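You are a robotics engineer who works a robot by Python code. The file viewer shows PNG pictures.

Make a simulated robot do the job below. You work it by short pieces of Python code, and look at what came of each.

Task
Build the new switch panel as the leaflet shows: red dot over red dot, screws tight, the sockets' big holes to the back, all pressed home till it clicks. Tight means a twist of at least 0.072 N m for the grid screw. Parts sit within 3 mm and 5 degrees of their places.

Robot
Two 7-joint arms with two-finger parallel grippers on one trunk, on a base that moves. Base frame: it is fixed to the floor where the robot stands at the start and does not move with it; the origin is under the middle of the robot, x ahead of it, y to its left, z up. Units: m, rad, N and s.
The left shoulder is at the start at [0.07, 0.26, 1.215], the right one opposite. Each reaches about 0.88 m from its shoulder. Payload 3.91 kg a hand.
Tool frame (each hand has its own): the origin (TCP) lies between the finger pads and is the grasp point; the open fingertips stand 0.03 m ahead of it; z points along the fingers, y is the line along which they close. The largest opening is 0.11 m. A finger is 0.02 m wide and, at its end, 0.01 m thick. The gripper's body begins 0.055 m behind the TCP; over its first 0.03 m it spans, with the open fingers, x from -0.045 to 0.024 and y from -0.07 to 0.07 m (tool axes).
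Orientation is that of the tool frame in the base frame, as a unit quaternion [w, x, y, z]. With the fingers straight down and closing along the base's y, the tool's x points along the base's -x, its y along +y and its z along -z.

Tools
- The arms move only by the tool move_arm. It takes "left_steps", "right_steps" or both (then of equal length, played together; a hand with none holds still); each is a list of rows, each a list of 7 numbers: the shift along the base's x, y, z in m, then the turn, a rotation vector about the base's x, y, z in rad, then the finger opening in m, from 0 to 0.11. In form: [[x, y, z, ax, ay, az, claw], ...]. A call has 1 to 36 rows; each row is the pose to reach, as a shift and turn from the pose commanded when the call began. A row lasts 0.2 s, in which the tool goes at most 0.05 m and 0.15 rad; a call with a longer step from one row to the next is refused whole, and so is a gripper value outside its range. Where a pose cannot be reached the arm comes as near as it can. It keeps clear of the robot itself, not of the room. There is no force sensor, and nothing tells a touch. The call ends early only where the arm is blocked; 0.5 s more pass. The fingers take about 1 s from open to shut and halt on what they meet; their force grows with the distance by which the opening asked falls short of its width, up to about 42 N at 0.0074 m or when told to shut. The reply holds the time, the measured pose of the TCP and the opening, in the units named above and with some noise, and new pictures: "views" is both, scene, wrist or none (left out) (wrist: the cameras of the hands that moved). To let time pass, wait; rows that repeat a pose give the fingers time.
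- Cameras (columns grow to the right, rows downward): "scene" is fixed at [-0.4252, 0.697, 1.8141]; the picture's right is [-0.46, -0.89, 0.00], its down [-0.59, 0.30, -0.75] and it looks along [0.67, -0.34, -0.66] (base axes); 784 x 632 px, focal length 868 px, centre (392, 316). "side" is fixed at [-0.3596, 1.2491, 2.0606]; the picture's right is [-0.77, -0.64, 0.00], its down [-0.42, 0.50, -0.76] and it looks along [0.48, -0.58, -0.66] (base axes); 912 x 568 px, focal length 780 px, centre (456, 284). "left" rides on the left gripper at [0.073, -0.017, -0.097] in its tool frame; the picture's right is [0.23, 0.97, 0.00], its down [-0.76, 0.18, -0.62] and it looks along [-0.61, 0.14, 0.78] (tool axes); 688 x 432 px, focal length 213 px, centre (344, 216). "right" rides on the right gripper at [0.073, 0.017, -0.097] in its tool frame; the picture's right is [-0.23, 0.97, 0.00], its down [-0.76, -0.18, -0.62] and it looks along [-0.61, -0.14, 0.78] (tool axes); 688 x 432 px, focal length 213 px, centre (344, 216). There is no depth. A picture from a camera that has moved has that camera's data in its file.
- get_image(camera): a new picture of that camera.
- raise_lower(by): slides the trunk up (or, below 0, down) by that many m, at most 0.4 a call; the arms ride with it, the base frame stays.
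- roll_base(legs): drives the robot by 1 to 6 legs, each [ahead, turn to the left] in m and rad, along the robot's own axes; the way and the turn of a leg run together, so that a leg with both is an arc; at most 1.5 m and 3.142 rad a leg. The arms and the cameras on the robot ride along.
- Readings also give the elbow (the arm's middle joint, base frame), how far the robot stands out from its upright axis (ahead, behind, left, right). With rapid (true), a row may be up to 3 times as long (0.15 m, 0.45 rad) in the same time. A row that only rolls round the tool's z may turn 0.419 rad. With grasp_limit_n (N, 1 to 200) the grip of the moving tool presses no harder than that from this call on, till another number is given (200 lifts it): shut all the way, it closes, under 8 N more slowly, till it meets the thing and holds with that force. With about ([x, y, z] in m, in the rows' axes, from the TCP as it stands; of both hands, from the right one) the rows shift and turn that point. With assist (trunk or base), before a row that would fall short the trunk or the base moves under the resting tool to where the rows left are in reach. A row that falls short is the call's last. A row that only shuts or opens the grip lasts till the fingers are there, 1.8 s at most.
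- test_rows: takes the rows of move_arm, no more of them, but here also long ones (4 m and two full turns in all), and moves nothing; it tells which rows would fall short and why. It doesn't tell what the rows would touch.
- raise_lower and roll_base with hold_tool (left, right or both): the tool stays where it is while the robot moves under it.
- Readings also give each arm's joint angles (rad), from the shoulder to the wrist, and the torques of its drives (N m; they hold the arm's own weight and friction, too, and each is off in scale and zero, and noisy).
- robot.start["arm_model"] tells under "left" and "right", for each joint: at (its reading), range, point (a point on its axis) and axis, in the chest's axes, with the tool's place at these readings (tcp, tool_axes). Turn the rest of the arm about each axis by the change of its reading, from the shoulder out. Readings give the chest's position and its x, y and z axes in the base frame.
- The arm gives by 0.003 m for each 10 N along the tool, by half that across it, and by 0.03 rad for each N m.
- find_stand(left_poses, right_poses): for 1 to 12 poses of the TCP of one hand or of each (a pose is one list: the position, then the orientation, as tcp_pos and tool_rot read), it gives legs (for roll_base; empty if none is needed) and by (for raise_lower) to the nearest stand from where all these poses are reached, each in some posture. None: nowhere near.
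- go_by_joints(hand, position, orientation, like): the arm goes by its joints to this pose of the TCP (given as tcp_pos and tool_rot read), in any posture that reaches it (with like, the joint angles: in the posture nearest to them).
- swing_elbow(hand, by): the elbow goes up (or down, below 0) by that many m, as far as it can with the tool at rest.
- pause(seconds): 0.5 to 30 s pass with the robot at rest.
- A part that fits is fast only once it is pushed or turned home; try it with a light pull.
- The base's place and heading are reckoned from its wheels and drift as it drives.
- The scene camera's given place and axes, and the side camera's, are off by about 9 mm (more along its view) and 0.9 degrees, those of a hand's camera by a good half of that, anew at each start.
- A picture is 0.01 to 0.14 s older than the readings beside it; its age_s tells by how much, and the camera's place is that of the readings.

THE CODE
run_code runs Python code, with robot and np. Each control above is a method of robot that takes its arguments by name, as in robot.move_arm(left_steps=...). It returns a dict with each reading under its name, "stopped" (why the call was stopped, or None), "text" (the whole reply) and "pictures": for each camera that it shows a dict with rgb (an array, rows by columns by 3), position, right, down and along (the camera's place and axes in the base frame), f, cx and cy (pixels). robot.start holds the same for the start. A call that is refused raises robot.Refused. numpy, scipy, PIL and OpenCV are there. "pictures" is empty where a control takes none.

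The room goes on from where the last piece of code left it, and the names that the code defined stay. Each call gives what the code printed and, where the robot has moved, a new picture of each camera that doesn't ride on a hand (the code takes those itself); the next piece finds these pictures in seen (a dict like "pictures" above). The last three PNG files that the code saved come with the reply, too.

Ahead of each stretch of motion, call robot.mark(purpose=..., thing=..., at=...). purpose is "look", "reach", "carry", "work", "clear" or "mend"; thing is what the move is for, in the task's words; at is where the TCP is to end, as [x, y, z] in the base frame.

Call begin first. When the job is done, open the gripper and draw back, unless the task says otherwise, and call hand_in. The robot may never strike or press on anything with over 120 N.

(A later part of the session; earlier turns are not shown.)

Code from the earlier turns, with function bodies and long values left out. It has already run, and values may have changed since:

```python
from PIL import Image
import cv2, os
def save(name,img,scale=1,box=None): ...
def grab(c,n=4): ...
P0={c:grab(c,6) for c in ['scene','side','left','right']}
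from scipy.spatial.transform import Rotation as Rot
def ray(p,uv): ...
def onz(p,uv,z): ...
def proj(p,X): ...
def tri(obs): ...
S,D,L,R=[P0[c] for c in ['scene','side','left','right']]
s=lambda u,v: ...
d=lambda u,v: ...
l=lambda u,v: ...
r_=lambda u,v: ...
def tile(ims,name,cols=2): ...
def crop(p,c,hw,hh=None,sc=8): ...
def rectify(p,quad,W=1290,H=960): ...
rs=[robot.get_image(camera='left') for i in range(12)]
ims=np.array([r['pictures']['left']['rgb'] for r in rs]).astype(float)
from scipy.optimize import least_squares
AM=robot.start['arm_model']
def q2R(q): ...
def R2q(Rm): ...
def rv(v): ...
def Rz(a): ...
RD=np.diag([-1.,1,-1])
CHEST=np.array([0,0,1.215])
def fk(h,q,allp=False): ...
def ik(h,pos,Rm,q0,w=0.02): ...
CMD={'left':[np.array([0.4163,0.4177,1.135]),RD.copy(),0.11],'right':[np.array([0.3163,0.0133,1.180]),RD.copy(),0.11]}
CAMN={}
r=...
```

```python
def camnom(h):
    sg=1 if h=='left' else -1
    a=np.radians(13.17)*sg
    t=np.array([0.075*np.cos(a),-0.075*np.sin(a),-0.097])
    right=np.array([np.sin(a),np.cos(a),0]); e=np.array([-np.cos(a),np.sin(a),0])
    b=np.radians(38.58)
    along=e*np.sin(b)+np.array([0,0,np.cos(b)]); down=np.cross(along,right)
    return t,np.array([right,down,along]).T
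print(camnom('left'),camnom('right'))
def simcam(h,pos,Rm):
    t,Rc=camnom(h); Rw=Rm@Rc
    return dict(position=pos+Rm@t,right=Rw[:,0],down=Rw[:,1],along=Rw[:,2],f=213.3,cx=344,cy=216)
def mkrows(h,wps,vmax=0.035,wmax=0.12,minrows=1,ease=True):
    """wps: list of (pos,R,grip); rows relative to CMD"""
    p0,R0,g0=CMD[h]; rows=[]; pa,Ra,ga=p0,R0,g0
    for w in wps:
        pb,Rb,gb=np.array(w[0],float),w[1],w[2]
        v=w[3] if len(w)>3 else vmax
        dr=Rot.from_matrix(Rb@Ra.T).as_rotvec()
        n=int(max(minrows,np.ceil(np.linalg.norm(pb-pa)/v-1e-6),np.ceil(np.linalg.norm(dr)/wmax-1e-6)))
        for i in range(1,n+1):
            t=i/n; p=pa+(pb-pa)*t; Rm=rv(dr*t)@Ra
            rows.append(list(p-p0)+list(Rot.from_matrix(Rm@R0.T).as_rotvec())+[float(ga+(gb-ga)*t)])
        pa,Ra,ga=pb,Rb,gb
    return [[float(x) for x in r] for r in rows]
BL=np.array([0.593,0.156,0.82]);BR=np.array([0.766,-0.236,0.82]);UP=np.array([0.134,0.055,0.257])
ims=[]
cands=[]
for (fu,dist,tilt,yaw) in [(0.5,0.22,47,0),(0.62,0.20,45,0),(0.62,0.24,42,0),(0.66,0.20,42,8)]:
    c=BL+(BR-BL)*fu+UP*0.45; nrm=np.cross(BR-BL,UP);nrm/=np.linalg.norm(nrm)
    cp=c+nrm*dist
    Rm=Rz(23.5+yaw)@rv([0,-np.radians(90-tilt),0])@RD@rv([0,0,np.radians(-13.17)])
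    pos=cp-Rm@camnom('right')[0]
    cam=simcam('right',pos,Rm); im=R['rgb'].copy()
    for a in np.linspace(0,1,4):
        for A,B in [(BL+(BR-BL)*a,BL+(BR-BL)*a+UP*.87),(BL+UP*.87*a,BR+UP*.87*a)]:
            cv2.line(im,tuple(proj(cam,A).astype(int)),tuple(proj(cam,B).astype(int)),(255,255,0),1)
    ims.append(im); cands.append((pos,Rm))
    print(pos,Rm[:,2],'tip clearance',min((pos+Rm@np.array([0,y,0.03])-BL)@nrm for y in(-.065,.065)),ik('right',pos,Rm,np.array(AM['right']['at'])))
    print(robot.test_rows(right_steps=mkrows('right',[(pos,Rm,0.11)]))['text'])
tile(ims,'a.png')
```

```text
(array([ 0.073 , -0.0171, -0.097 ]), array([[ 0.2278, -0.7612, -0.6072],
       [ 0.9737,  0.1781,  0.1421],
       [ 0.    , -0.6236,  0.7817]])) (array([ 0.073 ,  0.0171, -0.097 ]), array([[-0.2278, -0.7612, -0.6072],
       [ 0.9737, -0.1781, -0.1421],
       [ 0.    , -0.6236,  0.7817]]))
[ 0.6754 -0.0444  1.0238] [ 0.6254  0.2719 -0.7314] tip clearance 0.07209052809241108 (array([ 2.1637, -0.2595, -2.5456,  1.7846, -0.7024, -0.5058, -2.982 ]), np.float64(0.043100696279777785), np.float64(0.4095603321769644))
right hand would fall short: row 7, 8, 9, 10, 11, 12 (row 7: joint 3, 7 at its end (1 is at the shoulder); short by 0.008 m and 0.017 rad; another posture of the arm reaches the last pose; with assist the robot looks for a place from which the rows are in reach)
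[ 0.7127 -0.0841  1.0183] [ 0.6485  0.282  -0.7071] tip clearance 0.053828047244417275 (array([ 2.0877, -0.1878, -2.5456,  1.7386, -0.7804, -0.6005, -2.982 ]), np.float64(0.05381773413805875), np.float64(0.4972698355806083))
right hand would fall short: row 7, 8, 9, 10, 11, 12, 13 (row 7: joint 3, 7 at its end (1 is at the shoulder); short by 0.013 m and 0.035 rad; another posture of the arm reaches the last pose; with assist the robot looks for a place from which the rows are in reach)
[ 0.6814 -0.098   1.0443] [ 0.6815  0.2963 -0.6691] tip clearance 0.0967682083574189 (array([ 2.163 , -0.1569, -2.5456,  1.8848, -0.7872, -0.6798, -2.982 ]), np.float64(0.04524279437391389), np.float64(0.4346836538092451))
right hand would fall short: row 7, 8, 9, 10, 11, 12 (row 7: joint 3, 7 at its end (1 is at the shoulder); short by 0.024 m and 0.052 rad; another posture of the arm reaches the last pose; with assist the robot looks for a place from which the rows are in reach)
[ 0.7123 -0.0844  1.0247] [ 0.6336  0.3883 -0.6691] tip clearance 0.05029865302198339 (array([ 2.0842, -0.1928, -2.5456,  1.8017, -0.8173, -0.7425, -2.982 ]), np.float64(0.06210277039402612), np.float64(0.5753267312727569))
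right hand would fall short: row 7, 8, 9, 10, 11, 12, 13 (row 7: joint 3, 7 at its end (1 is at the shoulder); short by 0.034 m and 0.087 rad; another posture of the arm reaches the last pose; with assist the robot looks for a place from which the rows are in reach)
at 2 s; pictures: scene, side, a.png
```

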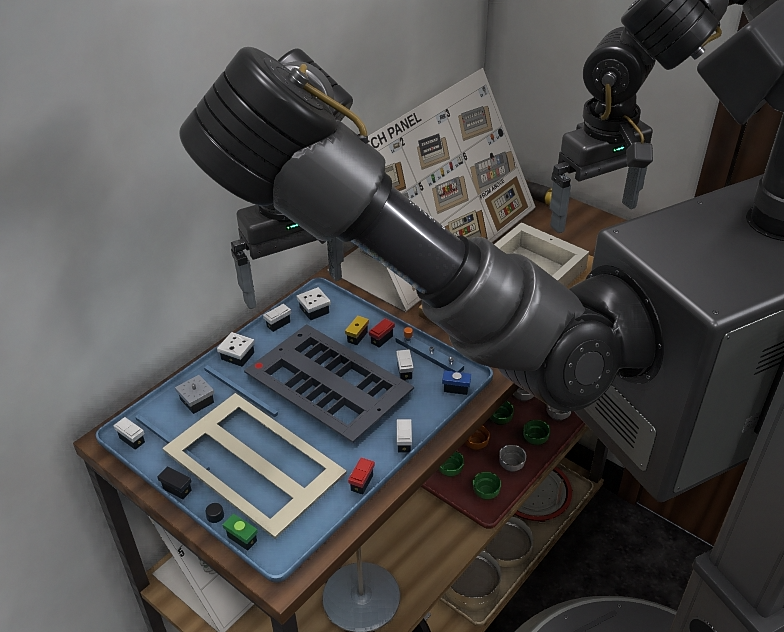

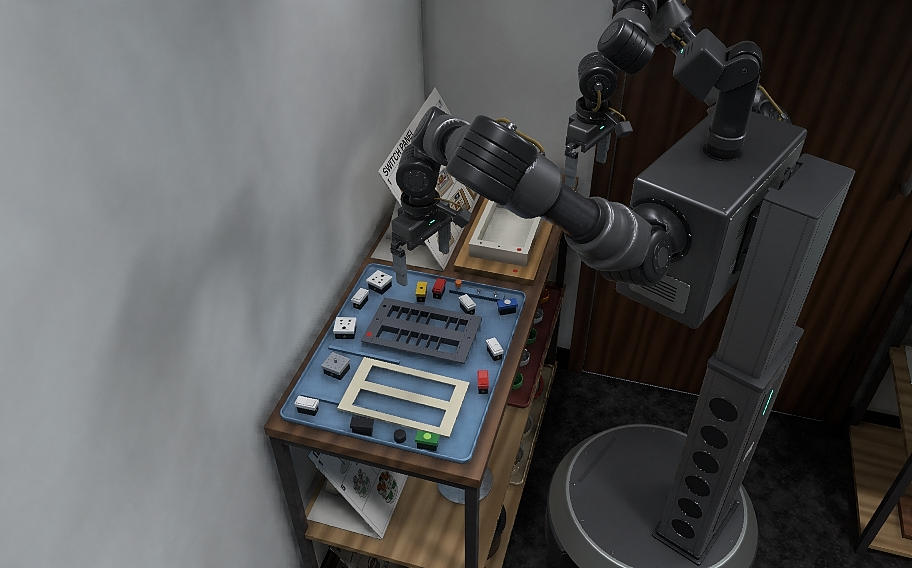

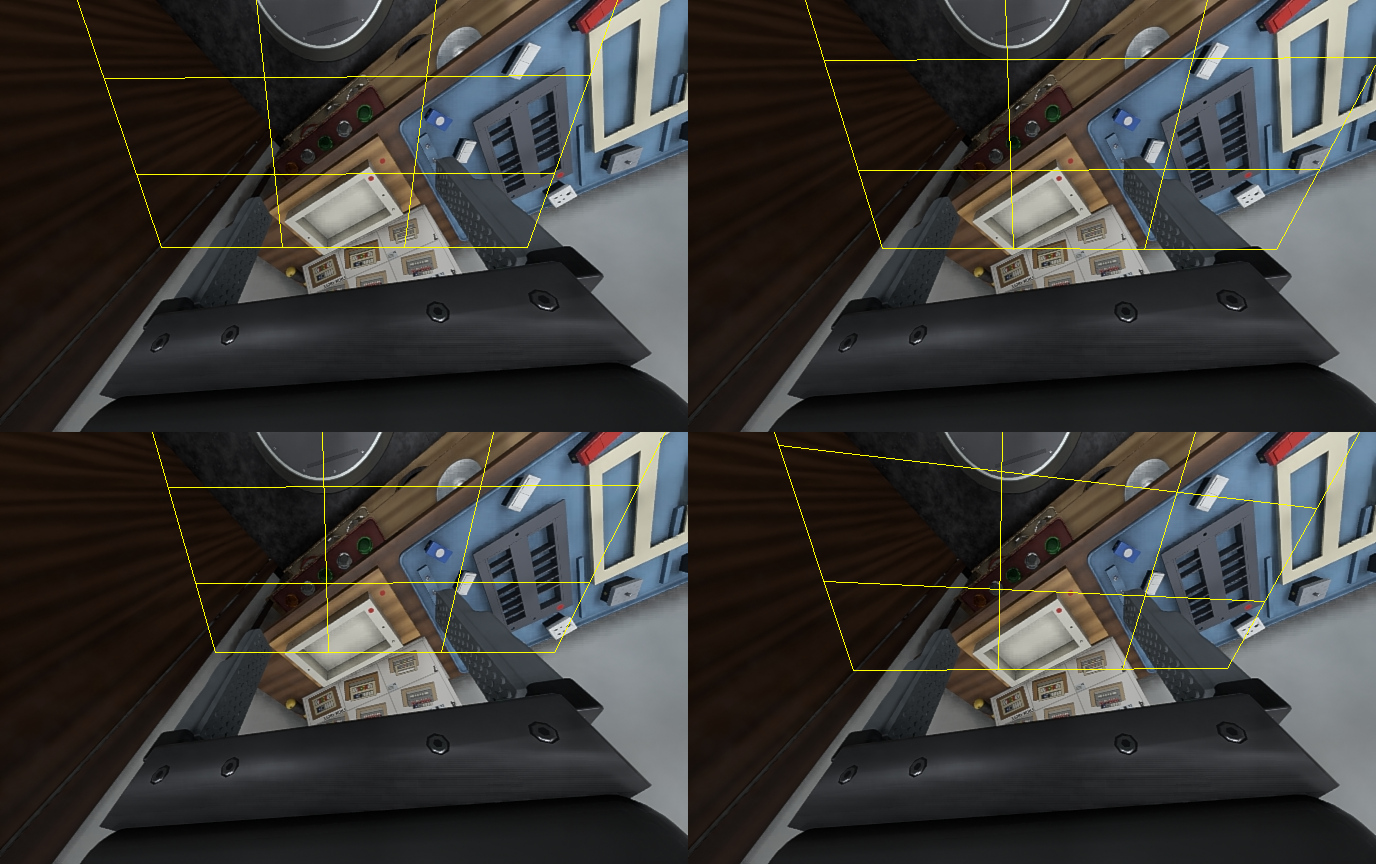

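```python
def RY(yaw): return Rz(yaw)@RD
def track(h,wps,q0,p0,R0,verbose=False):
    q=np.array(q0);pa,Ra=p0,R0;worst=0;out=[]
    for pb,Rb in wps:
        dr=Rot.from_matrix(Rb@Ra.T).as_rotvec()
        n=int(max(1,np.ceil(np.linalg.norm(pb-pa)/0.06),np.ceil(np.linalg.norm(dr)/0.25)))
        for i in range(1,n+1):
            q,e1,e2=ik(h,pa+(pb-pa)*i/n,rv(dr*i/n)@Ra,q); worst=max(worst,e1+e2*.1)
        pa,Ra=pb,Rb; out.append(q)
    return out,worst
for h,pts in [('left',[(0.555,-0.05,0.93),(0.48,0.35,0.88),(0.3,0.56,0.88),(0.52,0.66,0.88),(0.66,0.25,0.88)]),('right',[(0.555,-0.05,0.93),(0.45,0.17,0.88)])]:
  for pt in pts:
    print(h,pt)
    for yaw in [-170,-120,-66,-30,0,23,60,113,170]:
        wps=[(np.array(pt),RY(yaw))]
        t=robot.test_rows(**{h+'_steps':[list(np.array(pt)-CMD[h][0])+[0,0,float(np.radians(yaw)),0.11]]})['text']
        o,w=track(h,wps,AM[h]['at'],CMD[h][0],CMD[h][1])
        print('  ',yaw,np.round(o[-1],2),round(w,4),t[:110])
```

```text
lder); short by 0.453 m and 1
   170 [-1.13  2.55  0.55  1.24 -1.45  1.77  2.98] 0.6144 left hand would fall short: row 1 (row 1: joint 7 at its end (1 is at the shoulder); short by 0.472 m and 2.63
left (0.48, 0.35, 0.88)
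   -170 [-1.13  2.55  0.46  1.92 -0.67  0.09 -0.24] 0.001 every row is in reach
   -120 [-1.13  2.55  0.46  1.92 -0.67  0.09  0.63] 0.001 every row is in reach
   -66 [-1.13  2.55  0.46  1.92 -0.67  0.09  1.58] 0.0009 every row is in reach
   -30 [-1.13  2.55  0.46  1.92 -0.67  0.09  2.2 ] 0.0009 every row is in reach
   0 [-1.13  2.55  0.46  1.92 -0.67  0.09  2.73] 0.0009 every row is in reach
   23 [-1.13  2.47  0.5   1.9  -0.69  0.12  2.98] 0.0202 left hand would fall short: row 1 (row 1: joint 1, 7 at its end (1 is at the shoulder); short by 0.034 m and 0
   60 [-1.13  2.16  0.6   1.87 -0.72  0.17  2.98] 0.1097 left hand would fall short: row 1 (row 1: joint 7 at its end (1 is at the shoulder); short by 0.17 m and 0.646
   113 [-1.13  2.55  0.47  1.13 -1.45  1.15  2.98] 0.2653 left hand would fall short: row 1 (row 1: joint 5, 7 at its end (1 is at the shoulder); short by 0.212 m and 1
   170 [-1.13  2.55 -0.19  1.15 -1.45  1.99  2.98] 0.366 left hand would fall short: row 1 (row 1: joint 5, 7 at its end (1 is at the shoulder); short by 0.23 m and 2.
left (0.3, 0.56, 0.88)
   -170 [-0.43  1.93 -0.3   2.07 -0.77 -0.03 -0.89] 0.0 every row is in reach
   -120 [-0.4   1.9  -0.29  2.07 -0.81 -0.03 -0.02] 0.0 every row is in reach
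   -66 [-0.38  1.88 -0.28  2.06 -0.85 -0.04  0.91] 0.0 every row is in reach
   -30 [-0.36  1.86 -0.27  2.06 -0.88 -0.04  1.54] 0.0 every row is in reach
   0 [-0.34  1.84 -0.27  2.06 -0.9  -0.05  2.06] 0.0 every row is in reach
   23 [-0.33  1.83 -0.27  2.06 -0.92 -0.05  2.46] 0.0 every row is in reach
   60 [-0.58  1.46  0.41  2.01 -1.45 -0.14  2.98] 0.005 left hand would fall short: row 1 (row 1: joint 5, 7 at its end (1 is at the shoulder); short by 0.022 m and 0
   113 [-0.65  1.1   0.75  1.73 -1.45 -0.12  2.98] 0.1153 left hand would fall short: row 1 (row 1: joint 7 at its end (1 is at the shoulder); short by 0.228 m and 1.43
   170 [-1.13  1.93 -0.03  0.89 -1.45  1.54  2.98] 0.2427 left hand would fall short: row 1 (row 1: joint 7 at its end (1 is at the shoulder); short by 0.26 m and 2.461
left (0.52, 0.66, 0.88)
   -170 [-1.13  2.36 -0.08  1.22 -0.25  0.6  -0.74] 0.0193 left hand would fall short: row 1 (row 1: joint 1 at its end (1 is at the shoulder); short by 0.016 m and 0.12
   -120 [-1.13  2.36 -0.08  1.22 -0.25  0.6   0.14] 0.0193 left hand would fall short: row 1 (row 1: joint 1 at its end (1 is at the shoulder); short by 0.016 m and 0.08
   -66 [-1.13  2.36 -0.08  1.22 -0.25  0.6   1.08] 0.0193 left hand would fall short: row 1 (row 1: joint 1 at its end (1 is at the shoulder); short by 0.018 m and 0.05
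   -30 [-1.13  2.36 -0.08  1.22 -0.25  0.6   1.71] 0.0193 left hand would fall short: row 1 (row 1: joint 1 at its end (1 is at the shoulder); short by 0.017 m and 0.01
   0 [-1.13  2.36 -0.08  1.22 -0.25  0.6   2.23] 0.0193 left hand would fall short: row 1 (row 1: joint 1 at its end (1 is at the shoulder); short by 0.017 m and 0.0 
   23 [-1.13  2.36 -0.08  1.22 -0.25  0.6   2.63] 0.0192 left hand would fall short: row 1 (row 1: joint 1 at its end (1 is at the shoulder); short by 0.017 m and 0.01
   60 [-1.13  2.22  0.23  1.21 -0.62  0.51  2.98] 0.0282 left hand would fall short: row 1 (row 1: joint 1, 7 at its end (1 is at the shoulder); short by 0.024 m and 0
   113 [-1.13  2.    0.67  1.03 -1.15  0.52  2.98] 0.1419 left hand would fall short: row 1 (row 1: joint 5, 7 at its end (1 is at the shoulder); short by 0.173 m and 0
   170 [-1.13  2.03  0.6   0.63 -1.45  0.91  2.98] 0.2771 left hand would fall short: row 1 (row 1: joint 5, 7 at its end (1 is at the shoulder); short by 0.275 m and 2
left (0.66, 0.25, 0.88)
   -170 [-1.13  2.55  0.61  1.7  -0.52  0.17 -0.3 ] 0.1283 left hand would fall short: row 1 (row 1: joint 1, 2 at its end (1 is at the shoulder); short by 0.152 m and 1
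   -120 [-1.13  2.55  0.61  1.7  -0.52  0.17  0.58] 0.1283 left hand would fall short: row 1 (row 1: joint 1, 2 at its end (1 is at the shoulder); short by 0.154 m and 0
   -66 [-1.13  2.55  0.61  1.7  -0.52  0.17  1.52] 0.1283 left hand would fall short: row 1 (row 1: joint 1, 2 at its end (1 is at the shoulder); short by 0.153 m and 0
   -30 [-1.13  2.55  0.61  1.7  -0.52  0.17  2.15] 0.1283 left hand would fall short: row 1 (row 1: joint 1, 2 at its end (1 is at the shoulder); short by 0.153 m and 0
   0 [-1.13  2.55  0.61  1.7  -0.52  0.17  2.67] 0.1283 left hand would fall short: row 1 (row 1: joint 1, 2 at its end (1 is at the shoulder); short by 0.153 m and 0
   23 [-1.13  2.55  0.61  1.68 -0.52  0.19  2.98] 0.1296 left hand would fall short: row 1 (row 1: joint 1, 2 at its end (1 is at the shoulder); short by 0.153 m and 0
   60 [-1.13  2.55  0.67  1.54 -0.68  0.35  2.98] 0.187 left hand would fall short: row 1 (row 1: joint 1, 7 at its end (1 is at the shoulder); short by 0.215 m and 0
   113 [-1.13  2.55  0.82  1.13 -1.27  0.8   2.98] 0.3345 left hand would fall short: row 1 (row 1: joint 5, 7 at its end (1 is at the shoulder); short by 0.301 m and 1
   170 [-1.13  2.55  0.39  0.9  -1.45  1.55  2.98] 0.4617 left hand would fall short: row 1 (row 1: joint 5, 7 at its end (1 is at the shoulder); short by 0.33 m and 2.
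right (0.555, -0.05, 0.93)
   -170 [ 1.63  0.07 -1.75  1.35 -1.41  0.1  -0.47] 0.0 every row is in reach
   -120 [ 1.66  0.07 -1.81  1.37 -1.36  0.14 -1.32] 0.0 every row is in reach
   -66 [ 1.7   0.06 -1.89  1.38 -1.29  0.18 -2.23] 0.0 every row is in reach
   -30 [ 1.73  0.05 -1.94  1.4  -1.24  0.21 -2.83] 0.0 every row is in reach
   0 [ 2.02 -0.15 -2.55  1.54 -0.54  0.47 -2.98] 0.0041 every row is in reach
   23 [ 2.1  -0.22 -2.55  1.7  -0.51  0.29 -2.98] 0.0632 right hand would fall short: row 1 (row 1: joint 3, 7 at its end (1 is at the shoulder); short by 0.11 m and 0
   60 [ 2.19 -0.38 -2.55  1.98 -0.57 -0.12 -2.98] 0.1448 right hand would fall short: row 1 (row 1: the arm would meet the robot's body; short by 0.2 m and 0.593 rad; 
   113 [ 1.9  -0.38 -2.55  2.49 -1.45 -1.15 -2.98] 0.2291 right hand would fall short: row 1 (row 1: joint 7 at its end (1 is at the shoulder); short by 0.253 m and 1.4
   170 [ 1.6  -0.26 -2.55  0.61  1.45  1.99 -2.98] 0.2298 right hand would fall short: row 1 (row 1: joint 7 at its end (1 is at the shoulder); short by 0.28 m and 2.37
right (0.45, 0.17, 0.88)
   -170 [ 1.42 -0.38 -1.61  1.1  -1.45 -0.14 -0.28] 0.0191 right hand would fall short: row 1 (row 1: joint 2, 5 at its end (1 is at the shoulder); short by 0.043 m and 
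   -120 [ 1.42 -0.38 -1.61  1.1  -1.45 -0.14 -1.15] 0.0192 right hand would fall short: row 1 (row 1: joint 2, 5 at its end (1 is at the shoulder); short by 0.043 m and 
   -66 [ 1.42 -0.38 -1.61  1.1  -1.45 -0.14 -2.09] 0.0192 right hand would fall short: row 1 (row 1: joint 2, 5 at its end (1 is at the shoulder); short by 0.045 m and 
   -30 [ 1.42 -0.38 -1.61  1.1  -1.45 -0.14 -2.72] 0.0192 right hand would fall short: row 1 (row 1: joint 2, 5 at its end (1 is at the shoulder); short by 0.045 m and 
   0 [ 1.63 -0.38 -1.94  1.28 -1.11  0.13 -2.98] 0.0264 right hand would fall short: row 1 (row 1: joint 2, 7 at its end (1 is at the shoulder); short by 0.047 m and 
   23 [ 1.85 -0.38 -2.22  1.52 -0.66  0.22 -2.98] 0.0562 right hand would fall short: row 1 (row 1: the arm would meet the robot's body; short by 0.099 m and 0.122 rad
   60 [ 2.03 -0.38 -2.32  1.73 -0.41  0.14 -2.98] 0.1354 right hand would fall short: row 1 (row 1: the arm would meet the robot's body; short by 0.194 m and 0.559 rad
   113 [ 1.73 -0.38 -2.11  2.33 -1.45 -0.97 -2.98] 0.2668 right hand would fall short: row 1 (row 1: the arm would meet the robot's body; short by 0.254 m and 1.379 rad
   170 [ 1.77 -0.38 -2.55  2.44 -1.45 -1.72 -2.98] 0.358 right hand would fall short: row 1 (row 1: the arm would meet the robot's body; short by 0.282 m and 2.304 rad
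at 2 s; pictures: scene, side
```

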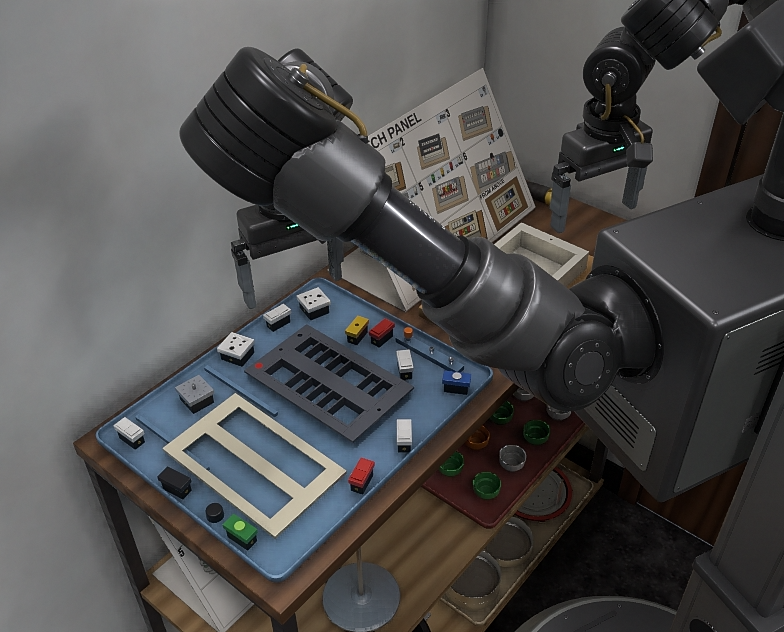

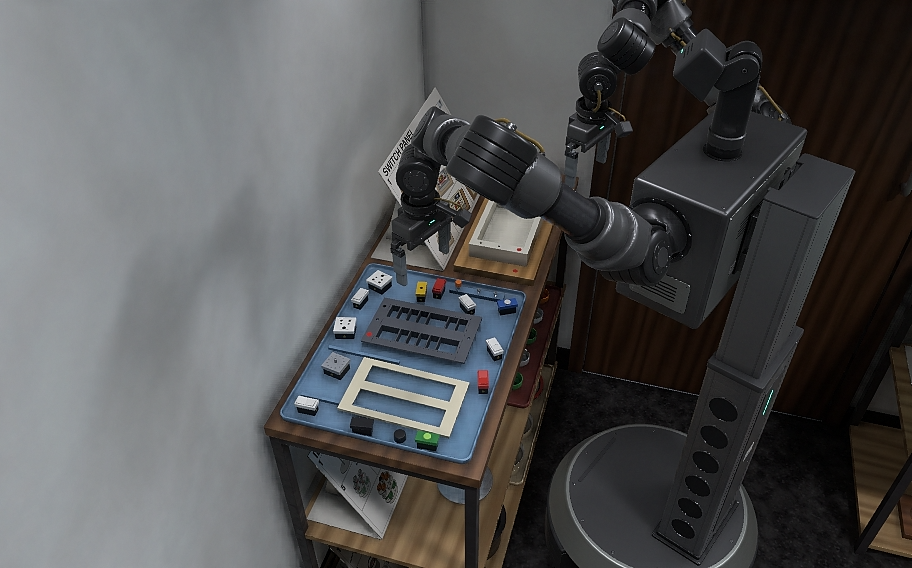

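```python
def best_margin(h,pos,Rm,seeds,free7=True):
    rg=np.array(AM[h]['range']); mid=rg.mean(1); half=(rg[:,1]-rg[:,0])/2
    best=None
    for q0 in seeds:
        def f(q):
            T,Rt=fk(h,q); m=half-np.abs(q-mid)
            pen=np.exp(-m/0.15)*0.05
            ro=np.cross(Rt[:,2],Rm[:,2])+ (Rt[:,2]-Rm[:,2]) if free7 else Rot.from_matrix(Rt@Rm.T).as_rotvec()
            return np.r_[(T-pos)*50,ro*10,pen]
        r=least_squares(f,q0,max_nfev=60)
        m=(half-np.abs(r.x-mid))[:6 if free7 else 7].min(); e=np.linalg.norm(r.fun[:6])
        if best is None or r.cost<best[0]: best=(r.cost,m,e,r.x)
    return best[1:]
pts={'boxR':(0.62,-0.15,0.92),'boxRF':(0.56,-0.16,0.92),'boxRhi':(0.6,-0.15,1.0),'boxC':(0.555,-0.05,0.92),'grid':(0.48,0.35,0.87),'green':(0.28,0.57,0.87),'wFL':(0.52,0.66,0.87),'sock':(0.68,0.28,0.87),'blue':(0.386,0.175,0.87),'red':(0.31,0.41,0.87)}
qR=np.array(AM['right']['at'])
for sg in [(1,1,1,1,1,1),(1,1,-1,1,1,1),(1,1,-1,1,-1,1),(1,1,-1,1,-1,-1),(1,1,-1,1,1,-1),(1,1,1,1,-1,1)]:
    print(sg,fk('left',np.r_[qR[:6]*sg,0])[0],fk('left',np.r_[qR[:6]*sg,0])[1][:,2])
```

```text
(1, 1, 1, 1, 1, 1) [ 0.3161 -0.0137  1.1801] [ 0.0003  0.     -1.    ]
(1, 1, -1, 1, 1, 1) [0.0507 0.4471 1.5336] [-0.9275 -0.2957  0.2286]
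(1, 1, -1, 1, -1, 1) [0.3171 0.5328 1.1809] [ 0.0004  0.0029 -1.    ]
(1, 1, -1, 1, -1, -1) [0.4666 0.6375 1.3191] [ 0.7871  0.5536 -0.2721]
(1, 1, -1, 1, 1, -1) [0.2001 0.5517 1.672 ] [-0.1409  0.2551  0.9566]
(1, 1, 1, 1, -1, 1) [0.05   0.0719 1.5331] [-0.9265  0.2983  0.2295]
at 2 s; pictures: none, as the robot has not moved
```

```python
seeds=[np.array([1.6,0.1,-1.8,1.4,-1.3,0.1,0]),np.array([1.6,0.5,-2.2,1.4,-0.6,0.4,0]),np.array([1.8,0.5,1.5,1.6,-1.0,0.1,0])]
for hd in [0,-15,-30]:
  for dz in [0,0.1,-0.1]:
    out=[]
    for k,p in pts.items():
        pp=Rz(-hd)@np.array(p)-[0,0,dz]
        m,e,q=best_margin('left',pp,RD,seeds[:2])
        out.append(f"{k}:{m:.2f}{'!' if e>0.05 else ''}")
    print(hd,dz,' '.join(out))
for k,p in pts.items():
    m,e,q=best_margin('left',Rz(20)@np.array(p),RD,seeds[:2]);print(k,np.round(q,2),round(m,2),round(e,3),fk('left',q,True)[2][3])
```

```text
0 0 boxR:-0.34! boxRF:-0.25! boxRhi:-0.24! boxC:0.16 grid:0.38 green:0.45 wFL:0.33 sock:0.34 blue:0.29 red:0.13
0 0.1 boxR:-0.39! boxRF:-0.29! boxRhi:-0.29! boxC:0.13 grid:0.46 green:0.58 wFL:0.42 sock:0.11 blue:0.42 red:0.36
0 -0.1 boxR:-0.30! boxRF:-0.21 boxRhi:-0.22! boxC:0.17 grid:0.31 green:0.35 wFL:0.18 sock:0.28 blue:0.17 red:-0.01
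-15 0 boxR:0.15 boxRF:0.23 boxRhi:0.21 boxC:0.43 grid:0.30 green:0.42 wFL:0.28 sock:0.37 blue:0.05 red:0.05
-15 0.1 boxR:0.07 boxRF:0.19 boxRhi:0.20 boxC:0.43 grid:0.48 green:0.59 wFL:0.56 sock:0.46 blue:0.29 red:0.26
-15 -0.1 boxR:0.16 boxRF:0.23 boxRhi:0.16 boxC:0.42 grid:0.14 green:0.32 wFL:-0.02 sock:0.28 blue:-0.08 red:-0.08
-30 0 boxR:0.39 boxRF:0.41 boxRhi:0.37 boxC:0.40 grid:0.30 green:0.49 wFL:0.74 sock:0.32 blue:-0.14 red:0.05
-30 0.1 boxR:0.42 boxRF:0.43 boxRhi:0.40 boxC:0.43 grid:0.50 green:0.21 wFL:0.97 sock:0.50 blue:0.13 red:0.26
-30 -0.1 boxR:0.35 boxRF:0.39 boxRhi:0.33 boxC:0.37 grid:0.18 green:0.22 wFL:0.57 sock:0.15 blue:-0.30! red:-0.07
boxR [ 1.73 -0.07 -2.19  0.99 -1.11  0.47  2.01] 0.33 0.0 [0.4437 0.2092 1.2574]
boxRF [ 1.78 -0.04 -2.14  1.27 -1.07  0.36  1.95] 0.36 0.0 [0.4423 0.2182 1.2761]
boxRhi [ 1.92 -0.04 -2.2   1.17 -1.1   0.56  2.01] 0.36 0.0 [0.4301 0.219  1.3278]
boxC [ 1.83  0.25 -2.14  1.66 -1.04  0.2   1.81] 0.42 0.0 [0.4349 0.3283 1.2937]
grid [ 1.83  1.4  -2.22  2.14 -1.22 -0.16 -0.51] 0.25 0.0 [0.1607 0.6285 1.2206]
green [ 0.45  2.09 -1.71  2.09 -0.32 -0.03 -0.81] 0.42 0.0 [-0.0038  0.6038  1.3583]
wFL [ 1.63  1.56 -2.01  1.02 -1.24  0.2  -0.61] 0.23 0.0 [0.1009 0.6382 1.2038]
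sock [ 1.7   0.88 -2.17  1.35 -1.1   0.19 -1.68] 0.36 0.0 [0.33   0.5359 1.2328]
blue [ 1.77  0.72 -2.36  2.53 -1.03 -0.42  0.63] -0.02 0.002 [0.3681 0.492  1.2519]
red [-0.56  2.11 -0.89  2.48 -0.05 -0.46  0.56] 0.04 0.001 [0.178  0.5975 1.3512]
at 2 s; pictures: none, as the robot has not moved
```

```python
def RN(psi,t,roll=0):
    t=np.radians(t)
    return Rz(psi)@np.array([[np.sin(t),0,np.cos(t)],[0,-1,0],[np.cos(t),0,-np.sin(t)]]).T@rv([0,0,np.radians(roll)])
ims=[];cands=[]
nrm=np.cross(BR-BL,UP);nrm/=np.linalg.norm(nrm)
for (fu,fv,dist,tilt,psi) in [(0.5,0.5,0.22,12,23.5),(0.55,0.55,0.22,20,23.5),(0.6,0.55,0.21,22,15),(0.55,0.6,0.24,28,23.5)]:
    c=BL+(BR-BL)*fu+UP*fv
    cp=c+nrm*dist
    Rm=RN(psi,tilt,-13.17)
    pos=cp-Rm@camnom('right')[0]
    cam=simcam('right',pos,Rm); im=R['rgb'].copy()
    for a in np.linspace(0,1,4):
        for A,B in [(BL+(BR-BL)*a,BL+(BR-BL)*a+UP*.87),(BL+UP*.87*a,BR+UP*.87*a)]:
            cv2.line(im,tuple(proj(cam,A).astype(int)),tuple(proj(cam,B).astype(int)),(255,255,0),1)
    ims.append(im); cands.append((pos,Rm))
    low=min((pos+Rm@np.array([x,y,z]))[2] for x,y,z in [(-.01,.065,.03),(-.01,-.065,.03),(-.045,.07,-.055),(-.045,-.07,-.055)])
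    mid=(np.array([0.45,-0.08,1.09]),RY(-90))
    print(pos,'tip clearance',min((pos+Rm@np.array([0,y,0.03])-BL)@nrm for y in(-.065,.065)),'low',low)
    print(track('right',[mid,(pos,Rm)],qR,*CMD['right'][:2]))
    print(robot.test_rows(right_steps=mkrows('right',[(*mid,.11),(pos,Rm,0.11)],wmax=.14))['text'])
tile(ims,'a.png')
```

```text
[ 0.6439 -0.0583  0.963 ] tip clearance 0.07165661616617068 low 0.9159386308979246
([array([ 1.9921,  0.2328, -1.6436,  1.9327, -1.4461,  0.392 , -1.4321]), array([ 1.1743,  0.4943, -1.8152,  1.8054,  0.5487, -0.8682, -2.2331])], np.float64(5.33755465659214e-05))
every row is in reach
[ 0.6466 -0.0806  0.9657] tip clearance 0.07973955035476935 low 0.9283384728095283
([array([ 1.9921,  0.2328, -1.6436,  1.9327, -1.4461,  0.392 , -1.4321]), array([ 1.2923,  0.5608, -1.7947,  1.8556,  0.1451, -0.9037, -1.8944])], np.float64(4.8734405013400535e-05))
every row is in reach
[ 0.6629 -0.1068  0.9586] tip clearance 0.0649104756352457 low 0.923746895132826
([array([ 1.9921,  0.2328, -1.6436,  1.9327, -1.4461,  0.392 , -1.4321]), array([ 1.4155,  0.5257, -1.9378,  1.8206,  0.0529, -1.0179, -1.6274])], np.float64(4.789724567942589e-05))
every row is in reach
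[ 0.6235 -0.0909  0.9802] tip clearance 0.11054662901557961 low 0.9444912995290896
([array([ 1.9921,  0.2328, -1.6436,  1.9327, -1.4461,  0.392 , -1.4321]), array([ 1.3955,  0.5872, -1.716 ,  1.958 , -0.3538, -0.9375, -1.5009])], np.float64(3.997585477380833e-05))
every row is in reach
at 2 s; pictures: scene, side, a.png
```

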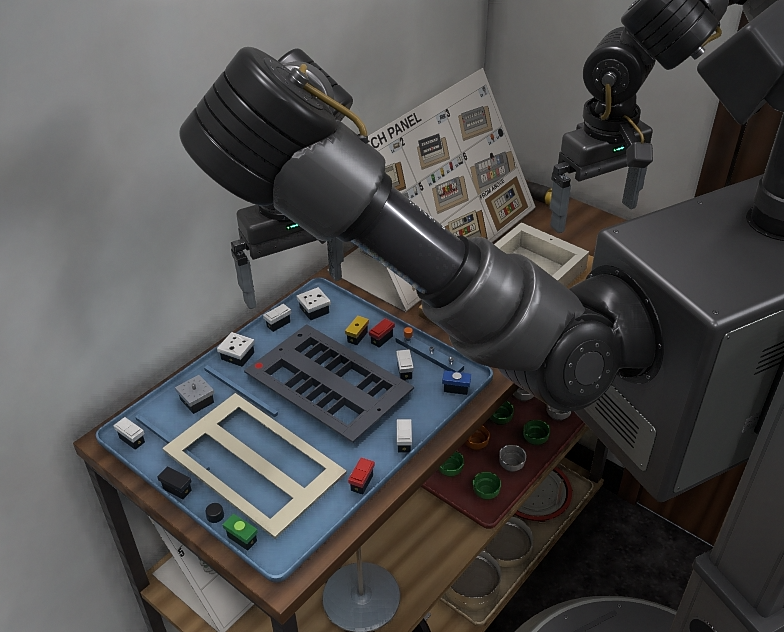

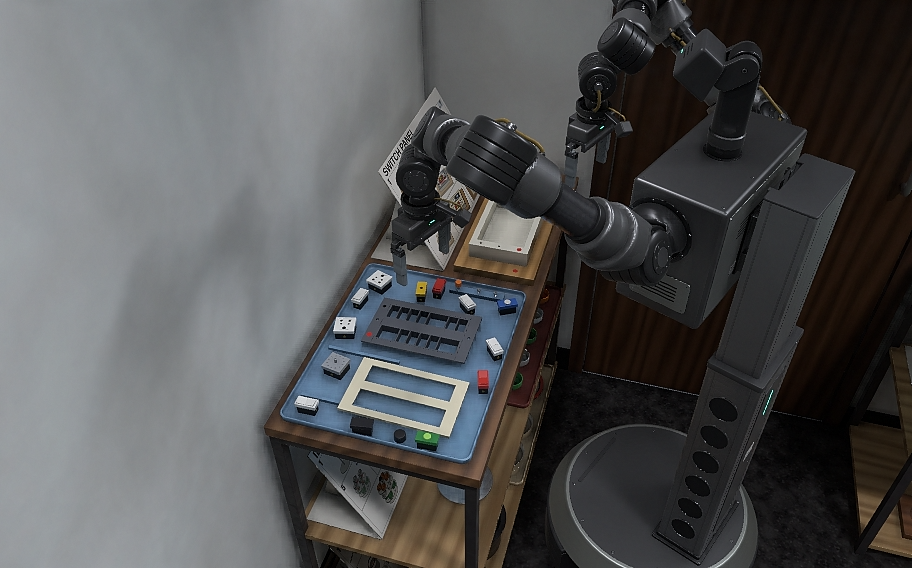

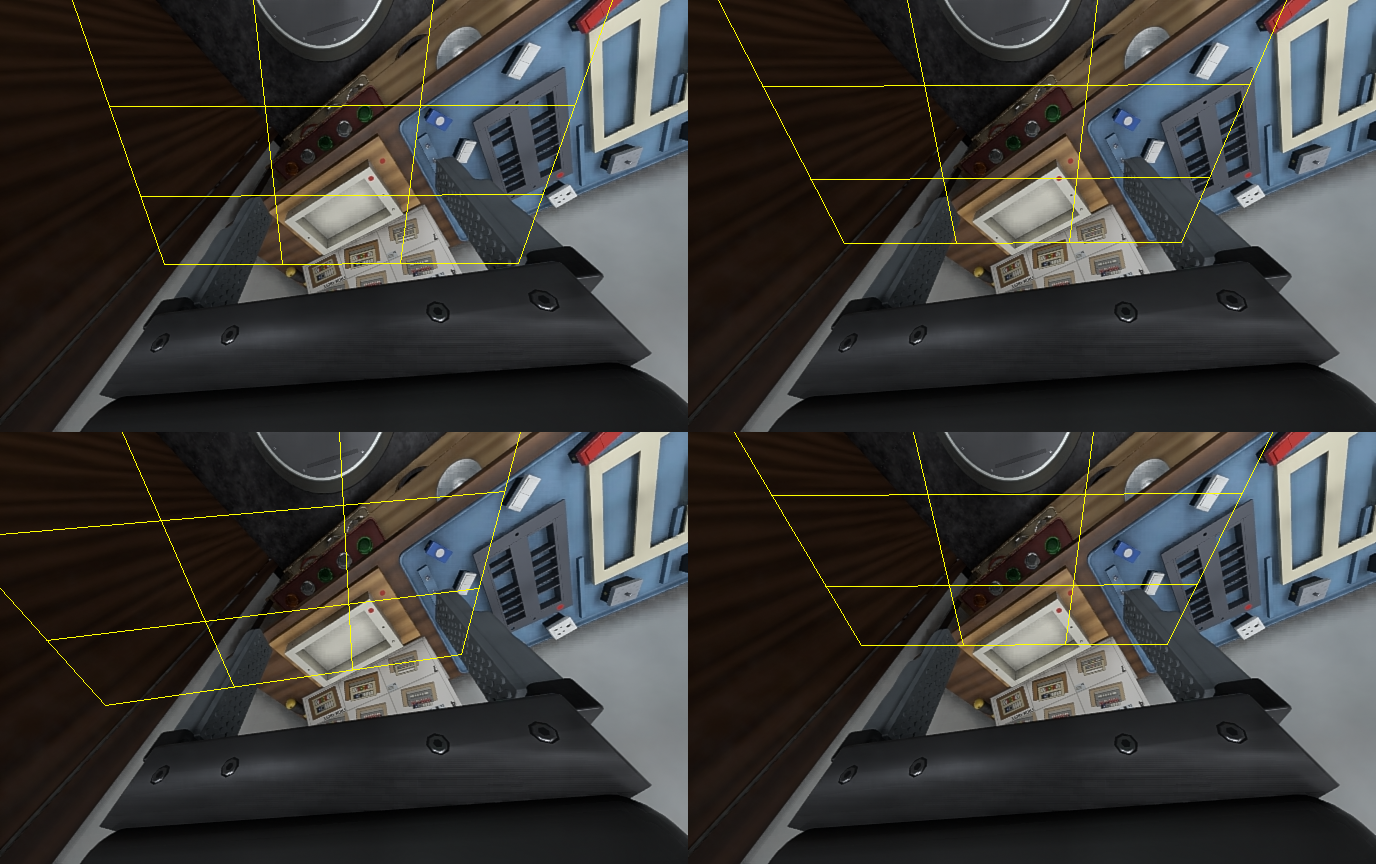

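```python
TH=23.5
def T2B(u,v,z): return Rz(TH)@np.array([v,-u,z])
def B2T(p):
    q=Rz(-TH)@np.array(p); return np.array([-q[1],q[0],q[2]])
LOG=[];LAST={'r':robot.start}
def meas(h,r=None):
    r=r or LAST['r']; return np.array(r[h+'_tcp_pos']),q2R(r[h+'_tool_rot'])
def report(h,r):
    p,Rm=meas(h,r)
    print(h,'t',r['time'],'stop',r['stopped'],'pos',p,'err mm',np.round((p-CMD[h][0])*1e3,1),'rot err mrad',np.round(Rot.from_matrix(Rm@CMD[h][1].T).as_rotvec()*1e3,1),'grip',r[h+'_grip_width'],'q',r[h+'_joint angles'])
def move(h,wps,test=True,rep=True,**kw):
    mk={k:kw.pop(k) for k in ['vmax','wmax','minrows'] if k in kw}
    rows=mkrows(h,wps,**mk)
    assert len(rows)<=36,len(rows)
    if test:
        t=robot.test_rows(**{h+'_steps':rows})['text']
        if 'every row is in reach' not in t: raise Exception(t)
    r=robot.move_arm(**{h+'_steps':rows},**kw)
    CMD[h]=[np.array(wps[-1][0],float),wps[-1][1].copy(),wps[-1][2]]
    LAST['r']=r; LOG.append((h,[np.copy(x) for x in CMD[h]],{k:v for k,v in r.items() if k!='pictures'}))
    if rep: report(h,r)
    if r['stopped']: print('STOPPED',r['text'])
    return r
V={}
def shot(name,h,n=6):
    p=grab(h,n)
    if h in CMD:
        p['cmd']=(CMD[h][0].copy(),CMD[h][1].copy()); p['meas']=meas(h); p['q']=np.array(LAST['r'][h+'_joint angles']); p['grip']=LAST['r'][h+'_grip_width']
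    p['cam']=h; V[name]=p; return p
for c in P0:
    p=P0[c];p['cam']=c;V[c+'0']=p
    if c in CMD: p['cmd']=(CMD[c][0].copy(),CMD[c][1].copy()); p['meas']=meas(c); p['q']=np.array(robot.start[c+'_joint angles']);p['grip']=0.11
R1=RN(23.5,45,-13.17); p1=T2B(0.27,0.335,1.11)-R1@camnom('right')[0]
print(p1,Rot.from_matrix(R1@RD.T).as_rotvec())
mid=((CMD['right'][0]+p1)/2+[0.02,0,0.02],rv([0,-0.3,0])@RY(-85),0.11)
print(track('right',[mid[:2],(p1,R1)],qR,*CMD['right'][:2]))
robot.mark(purpose='look',thing='leaflet',at=list(p1))
r=move('right',[mid,(p1,R1,0.11)],wmax=0.14)
p=shot('r1','right'); save('r.png',p,2)
```

```text
[ 0.4291 -0.1078  0.9884] [ 1.0165  0.0919 -2.3388]
([array([ 2.1008,  0.0903, -1.5581,  2.2748, -1.4461,  0.1958, -1.0308]), array([ 2.1707, -0.0426, -2.5456,  2.4933, -0.5734, -0.9664, -0.0765])], np.float64(0.01602983951898844))
Traceback (most recent call last):
  File "code12", line 39, in <module>
    r=move('right',[mid,(p1,R1,0.11)],wmax=0.14)
  File "code12", line 18, in move
    if 'every row is in reach' not in t: raise Exception(t)
                                         ^^^^^^^^^^^^^^^^^^
Exception: right hand would fall short: row 18, 19, 20 (row 18: joint 3, 4 at its end (1 is at the shoulder); short by 0.008 m and 0.07 rad; the last pose is in reach with the trunk moved by 0.05 m; with assist the robot looks for a place from which the rows are in reach)
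at 2 s; pictures: scene, side
```

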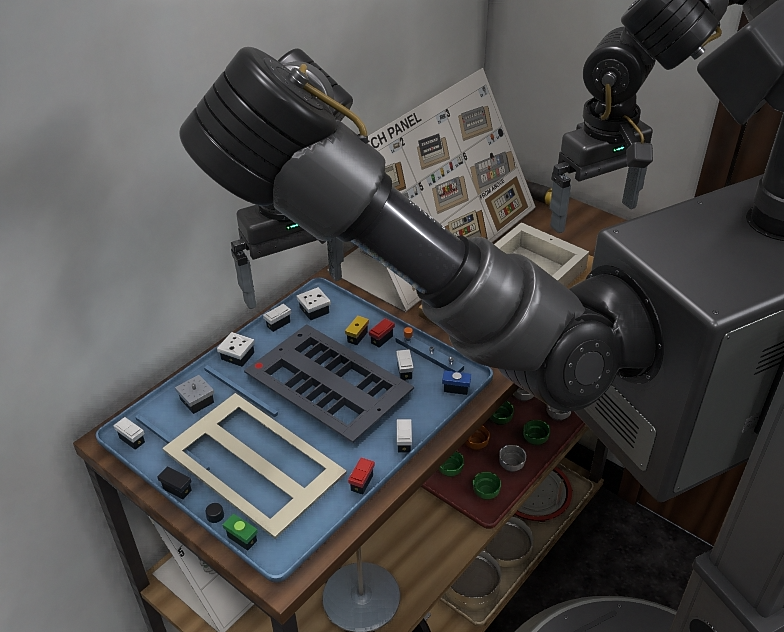

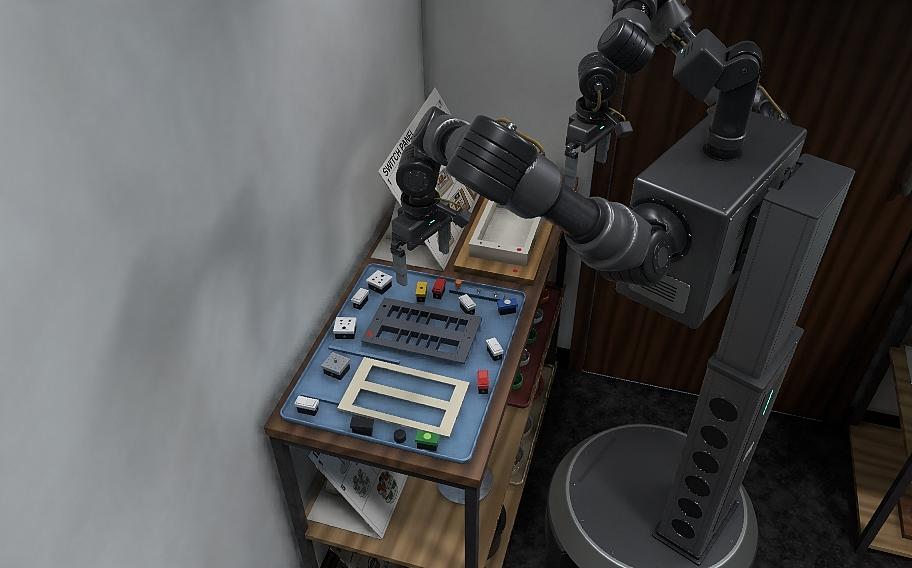

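```python
R1=RN(23.5,60,-13.17); p1=T2B(0.27,0.395,1.11)-R1@camnom('right')[0]
mid=((CMD['right'][0]+p1)/2+[0.02,0,0.02],rv([0,-0.2,0])@RY(-85),0.11)
print(p1,track('right',[mid[:2],(p1,R1)],qR,*CMD['right'][:2]))
robot.mark(purpose='look',thing='leaflet',at=list(p1))
r=move('right',[mid,(p1,R1,0.11)],wmax=0.14)
p=shot('r1','right'); save('r.png',p,2)
```

```text
[ 0.4548 -0.0967  0.9885] ([array([ 2.0618,  0.113 , -1.5592,  2.1512, -1.4461,  0.2655, -1.1725]), array([ 1.7498,  0.3292, -1.7432,  2.3569, -1.3911, -0.4833, -0.1892])], np.float64(1.0790930702381987e-05))
right t 5.8 stop None pos [ 0.4551 -0.0963  0.9879] err mm [ 0.3  0.4 -0.6] rot err mrad [-0.7  3.7 -4.1] grip 0.1098 q [1.908, 0.286, -1.955, 2.351, -1.162, -0.482, -0.194]
at 6 s; pictures: scene, side, r.png
```

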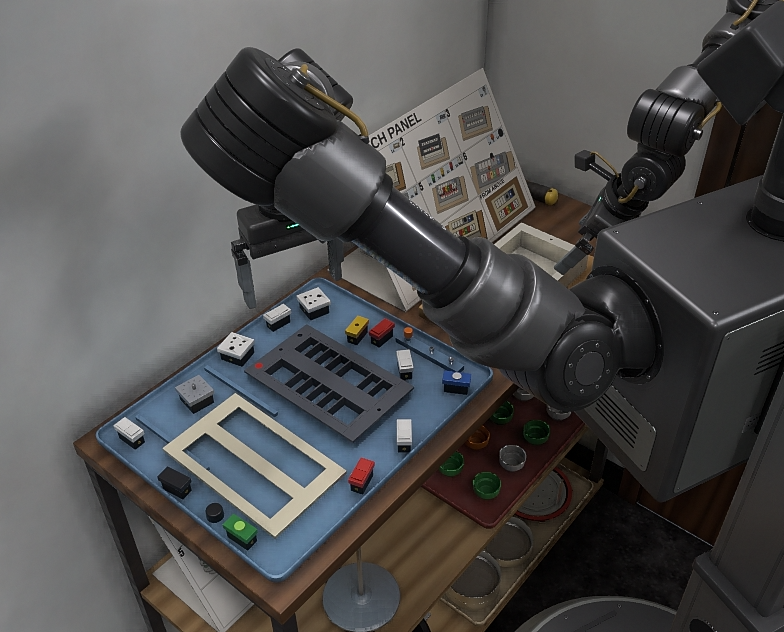

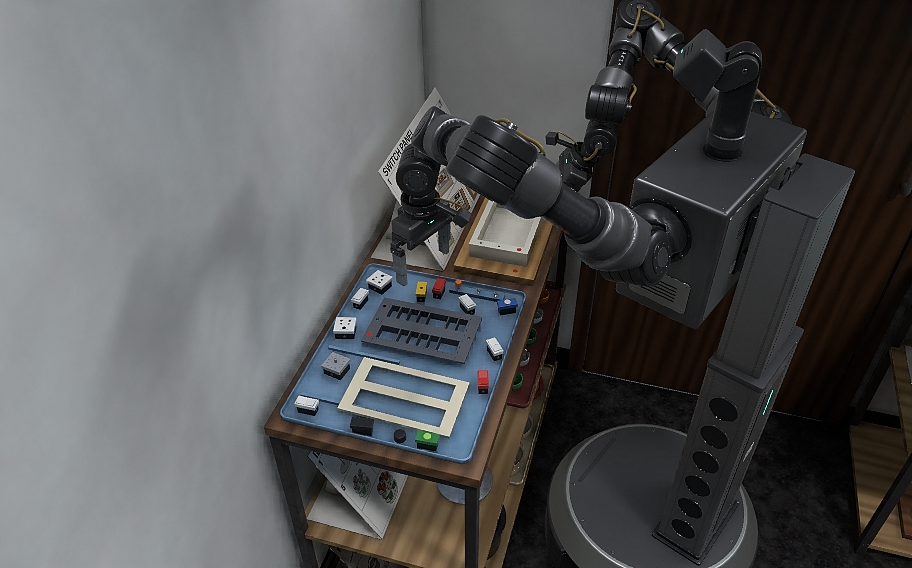

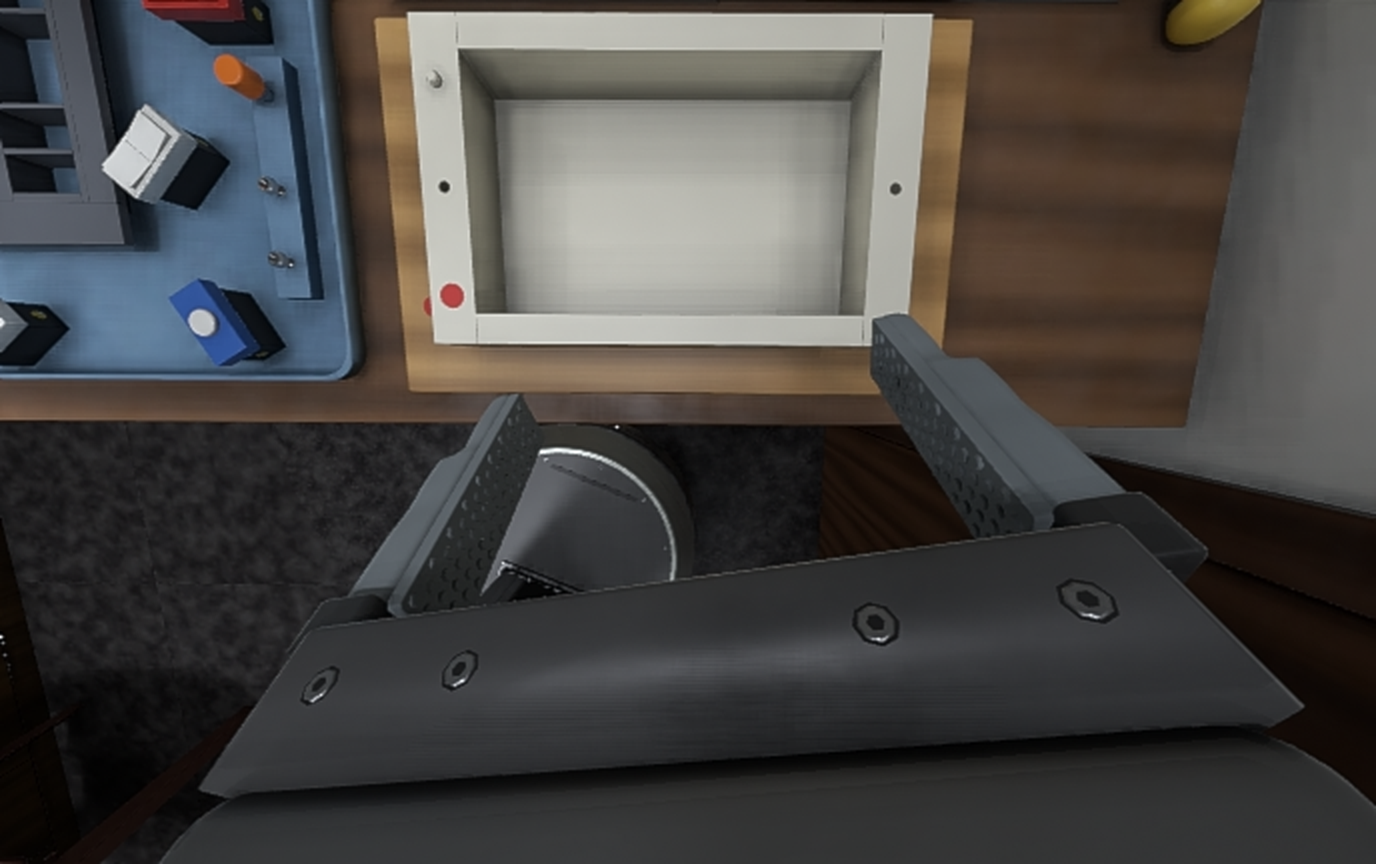

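```python
save('a.png',V['r1'],8,(90,15,180,160))
R2=RN(23.5,17,-13.17); c=BL+(BR-BL)*0.68+UP*0.62
cp=c+nrm*0.20; p2=cp-R2@camnom('right')[0]
low=min((p2+R2@np.array([x,y,z]))[2] for x,y,z in [(-.01,.065,.03),(-.01,-.065,.03),(-.045,.07,-.055),(-.045,-.07,-.055)])
print(p2,B2T(p2),low,min((p2+R2@np.array([0,y,0.03])-BL)@nrm for y in(-.065,.065)))
cam=simcam('right',p2,R2); im=R['rgb'].copy()
for a in np.linspace(0,1,4):
    for A,B in [(BL+(BR-BL)*a,BL+(BR-BL)*a+UP*.87),(BL+UP*.87*a,BR+UP*.87*a)]:
        cv2.line(im,tuple(proj(cam,A).astype(int)),tuple(proj(cam,B).astype(int)),(255,255,0),1)
save('b.png',im)
print(robot.test_rows(right_steps=mkrows('right',[(p2,R2,0.11)]))['text'])
```

```text
[ 0.6993 -0.1186  0.9774] [0.3876 0.594  0.9774] 0.9363575790315375 0.05637957075388759
every row is in reach
at 6 s; pictures: scene, side, a.png, b.png
```

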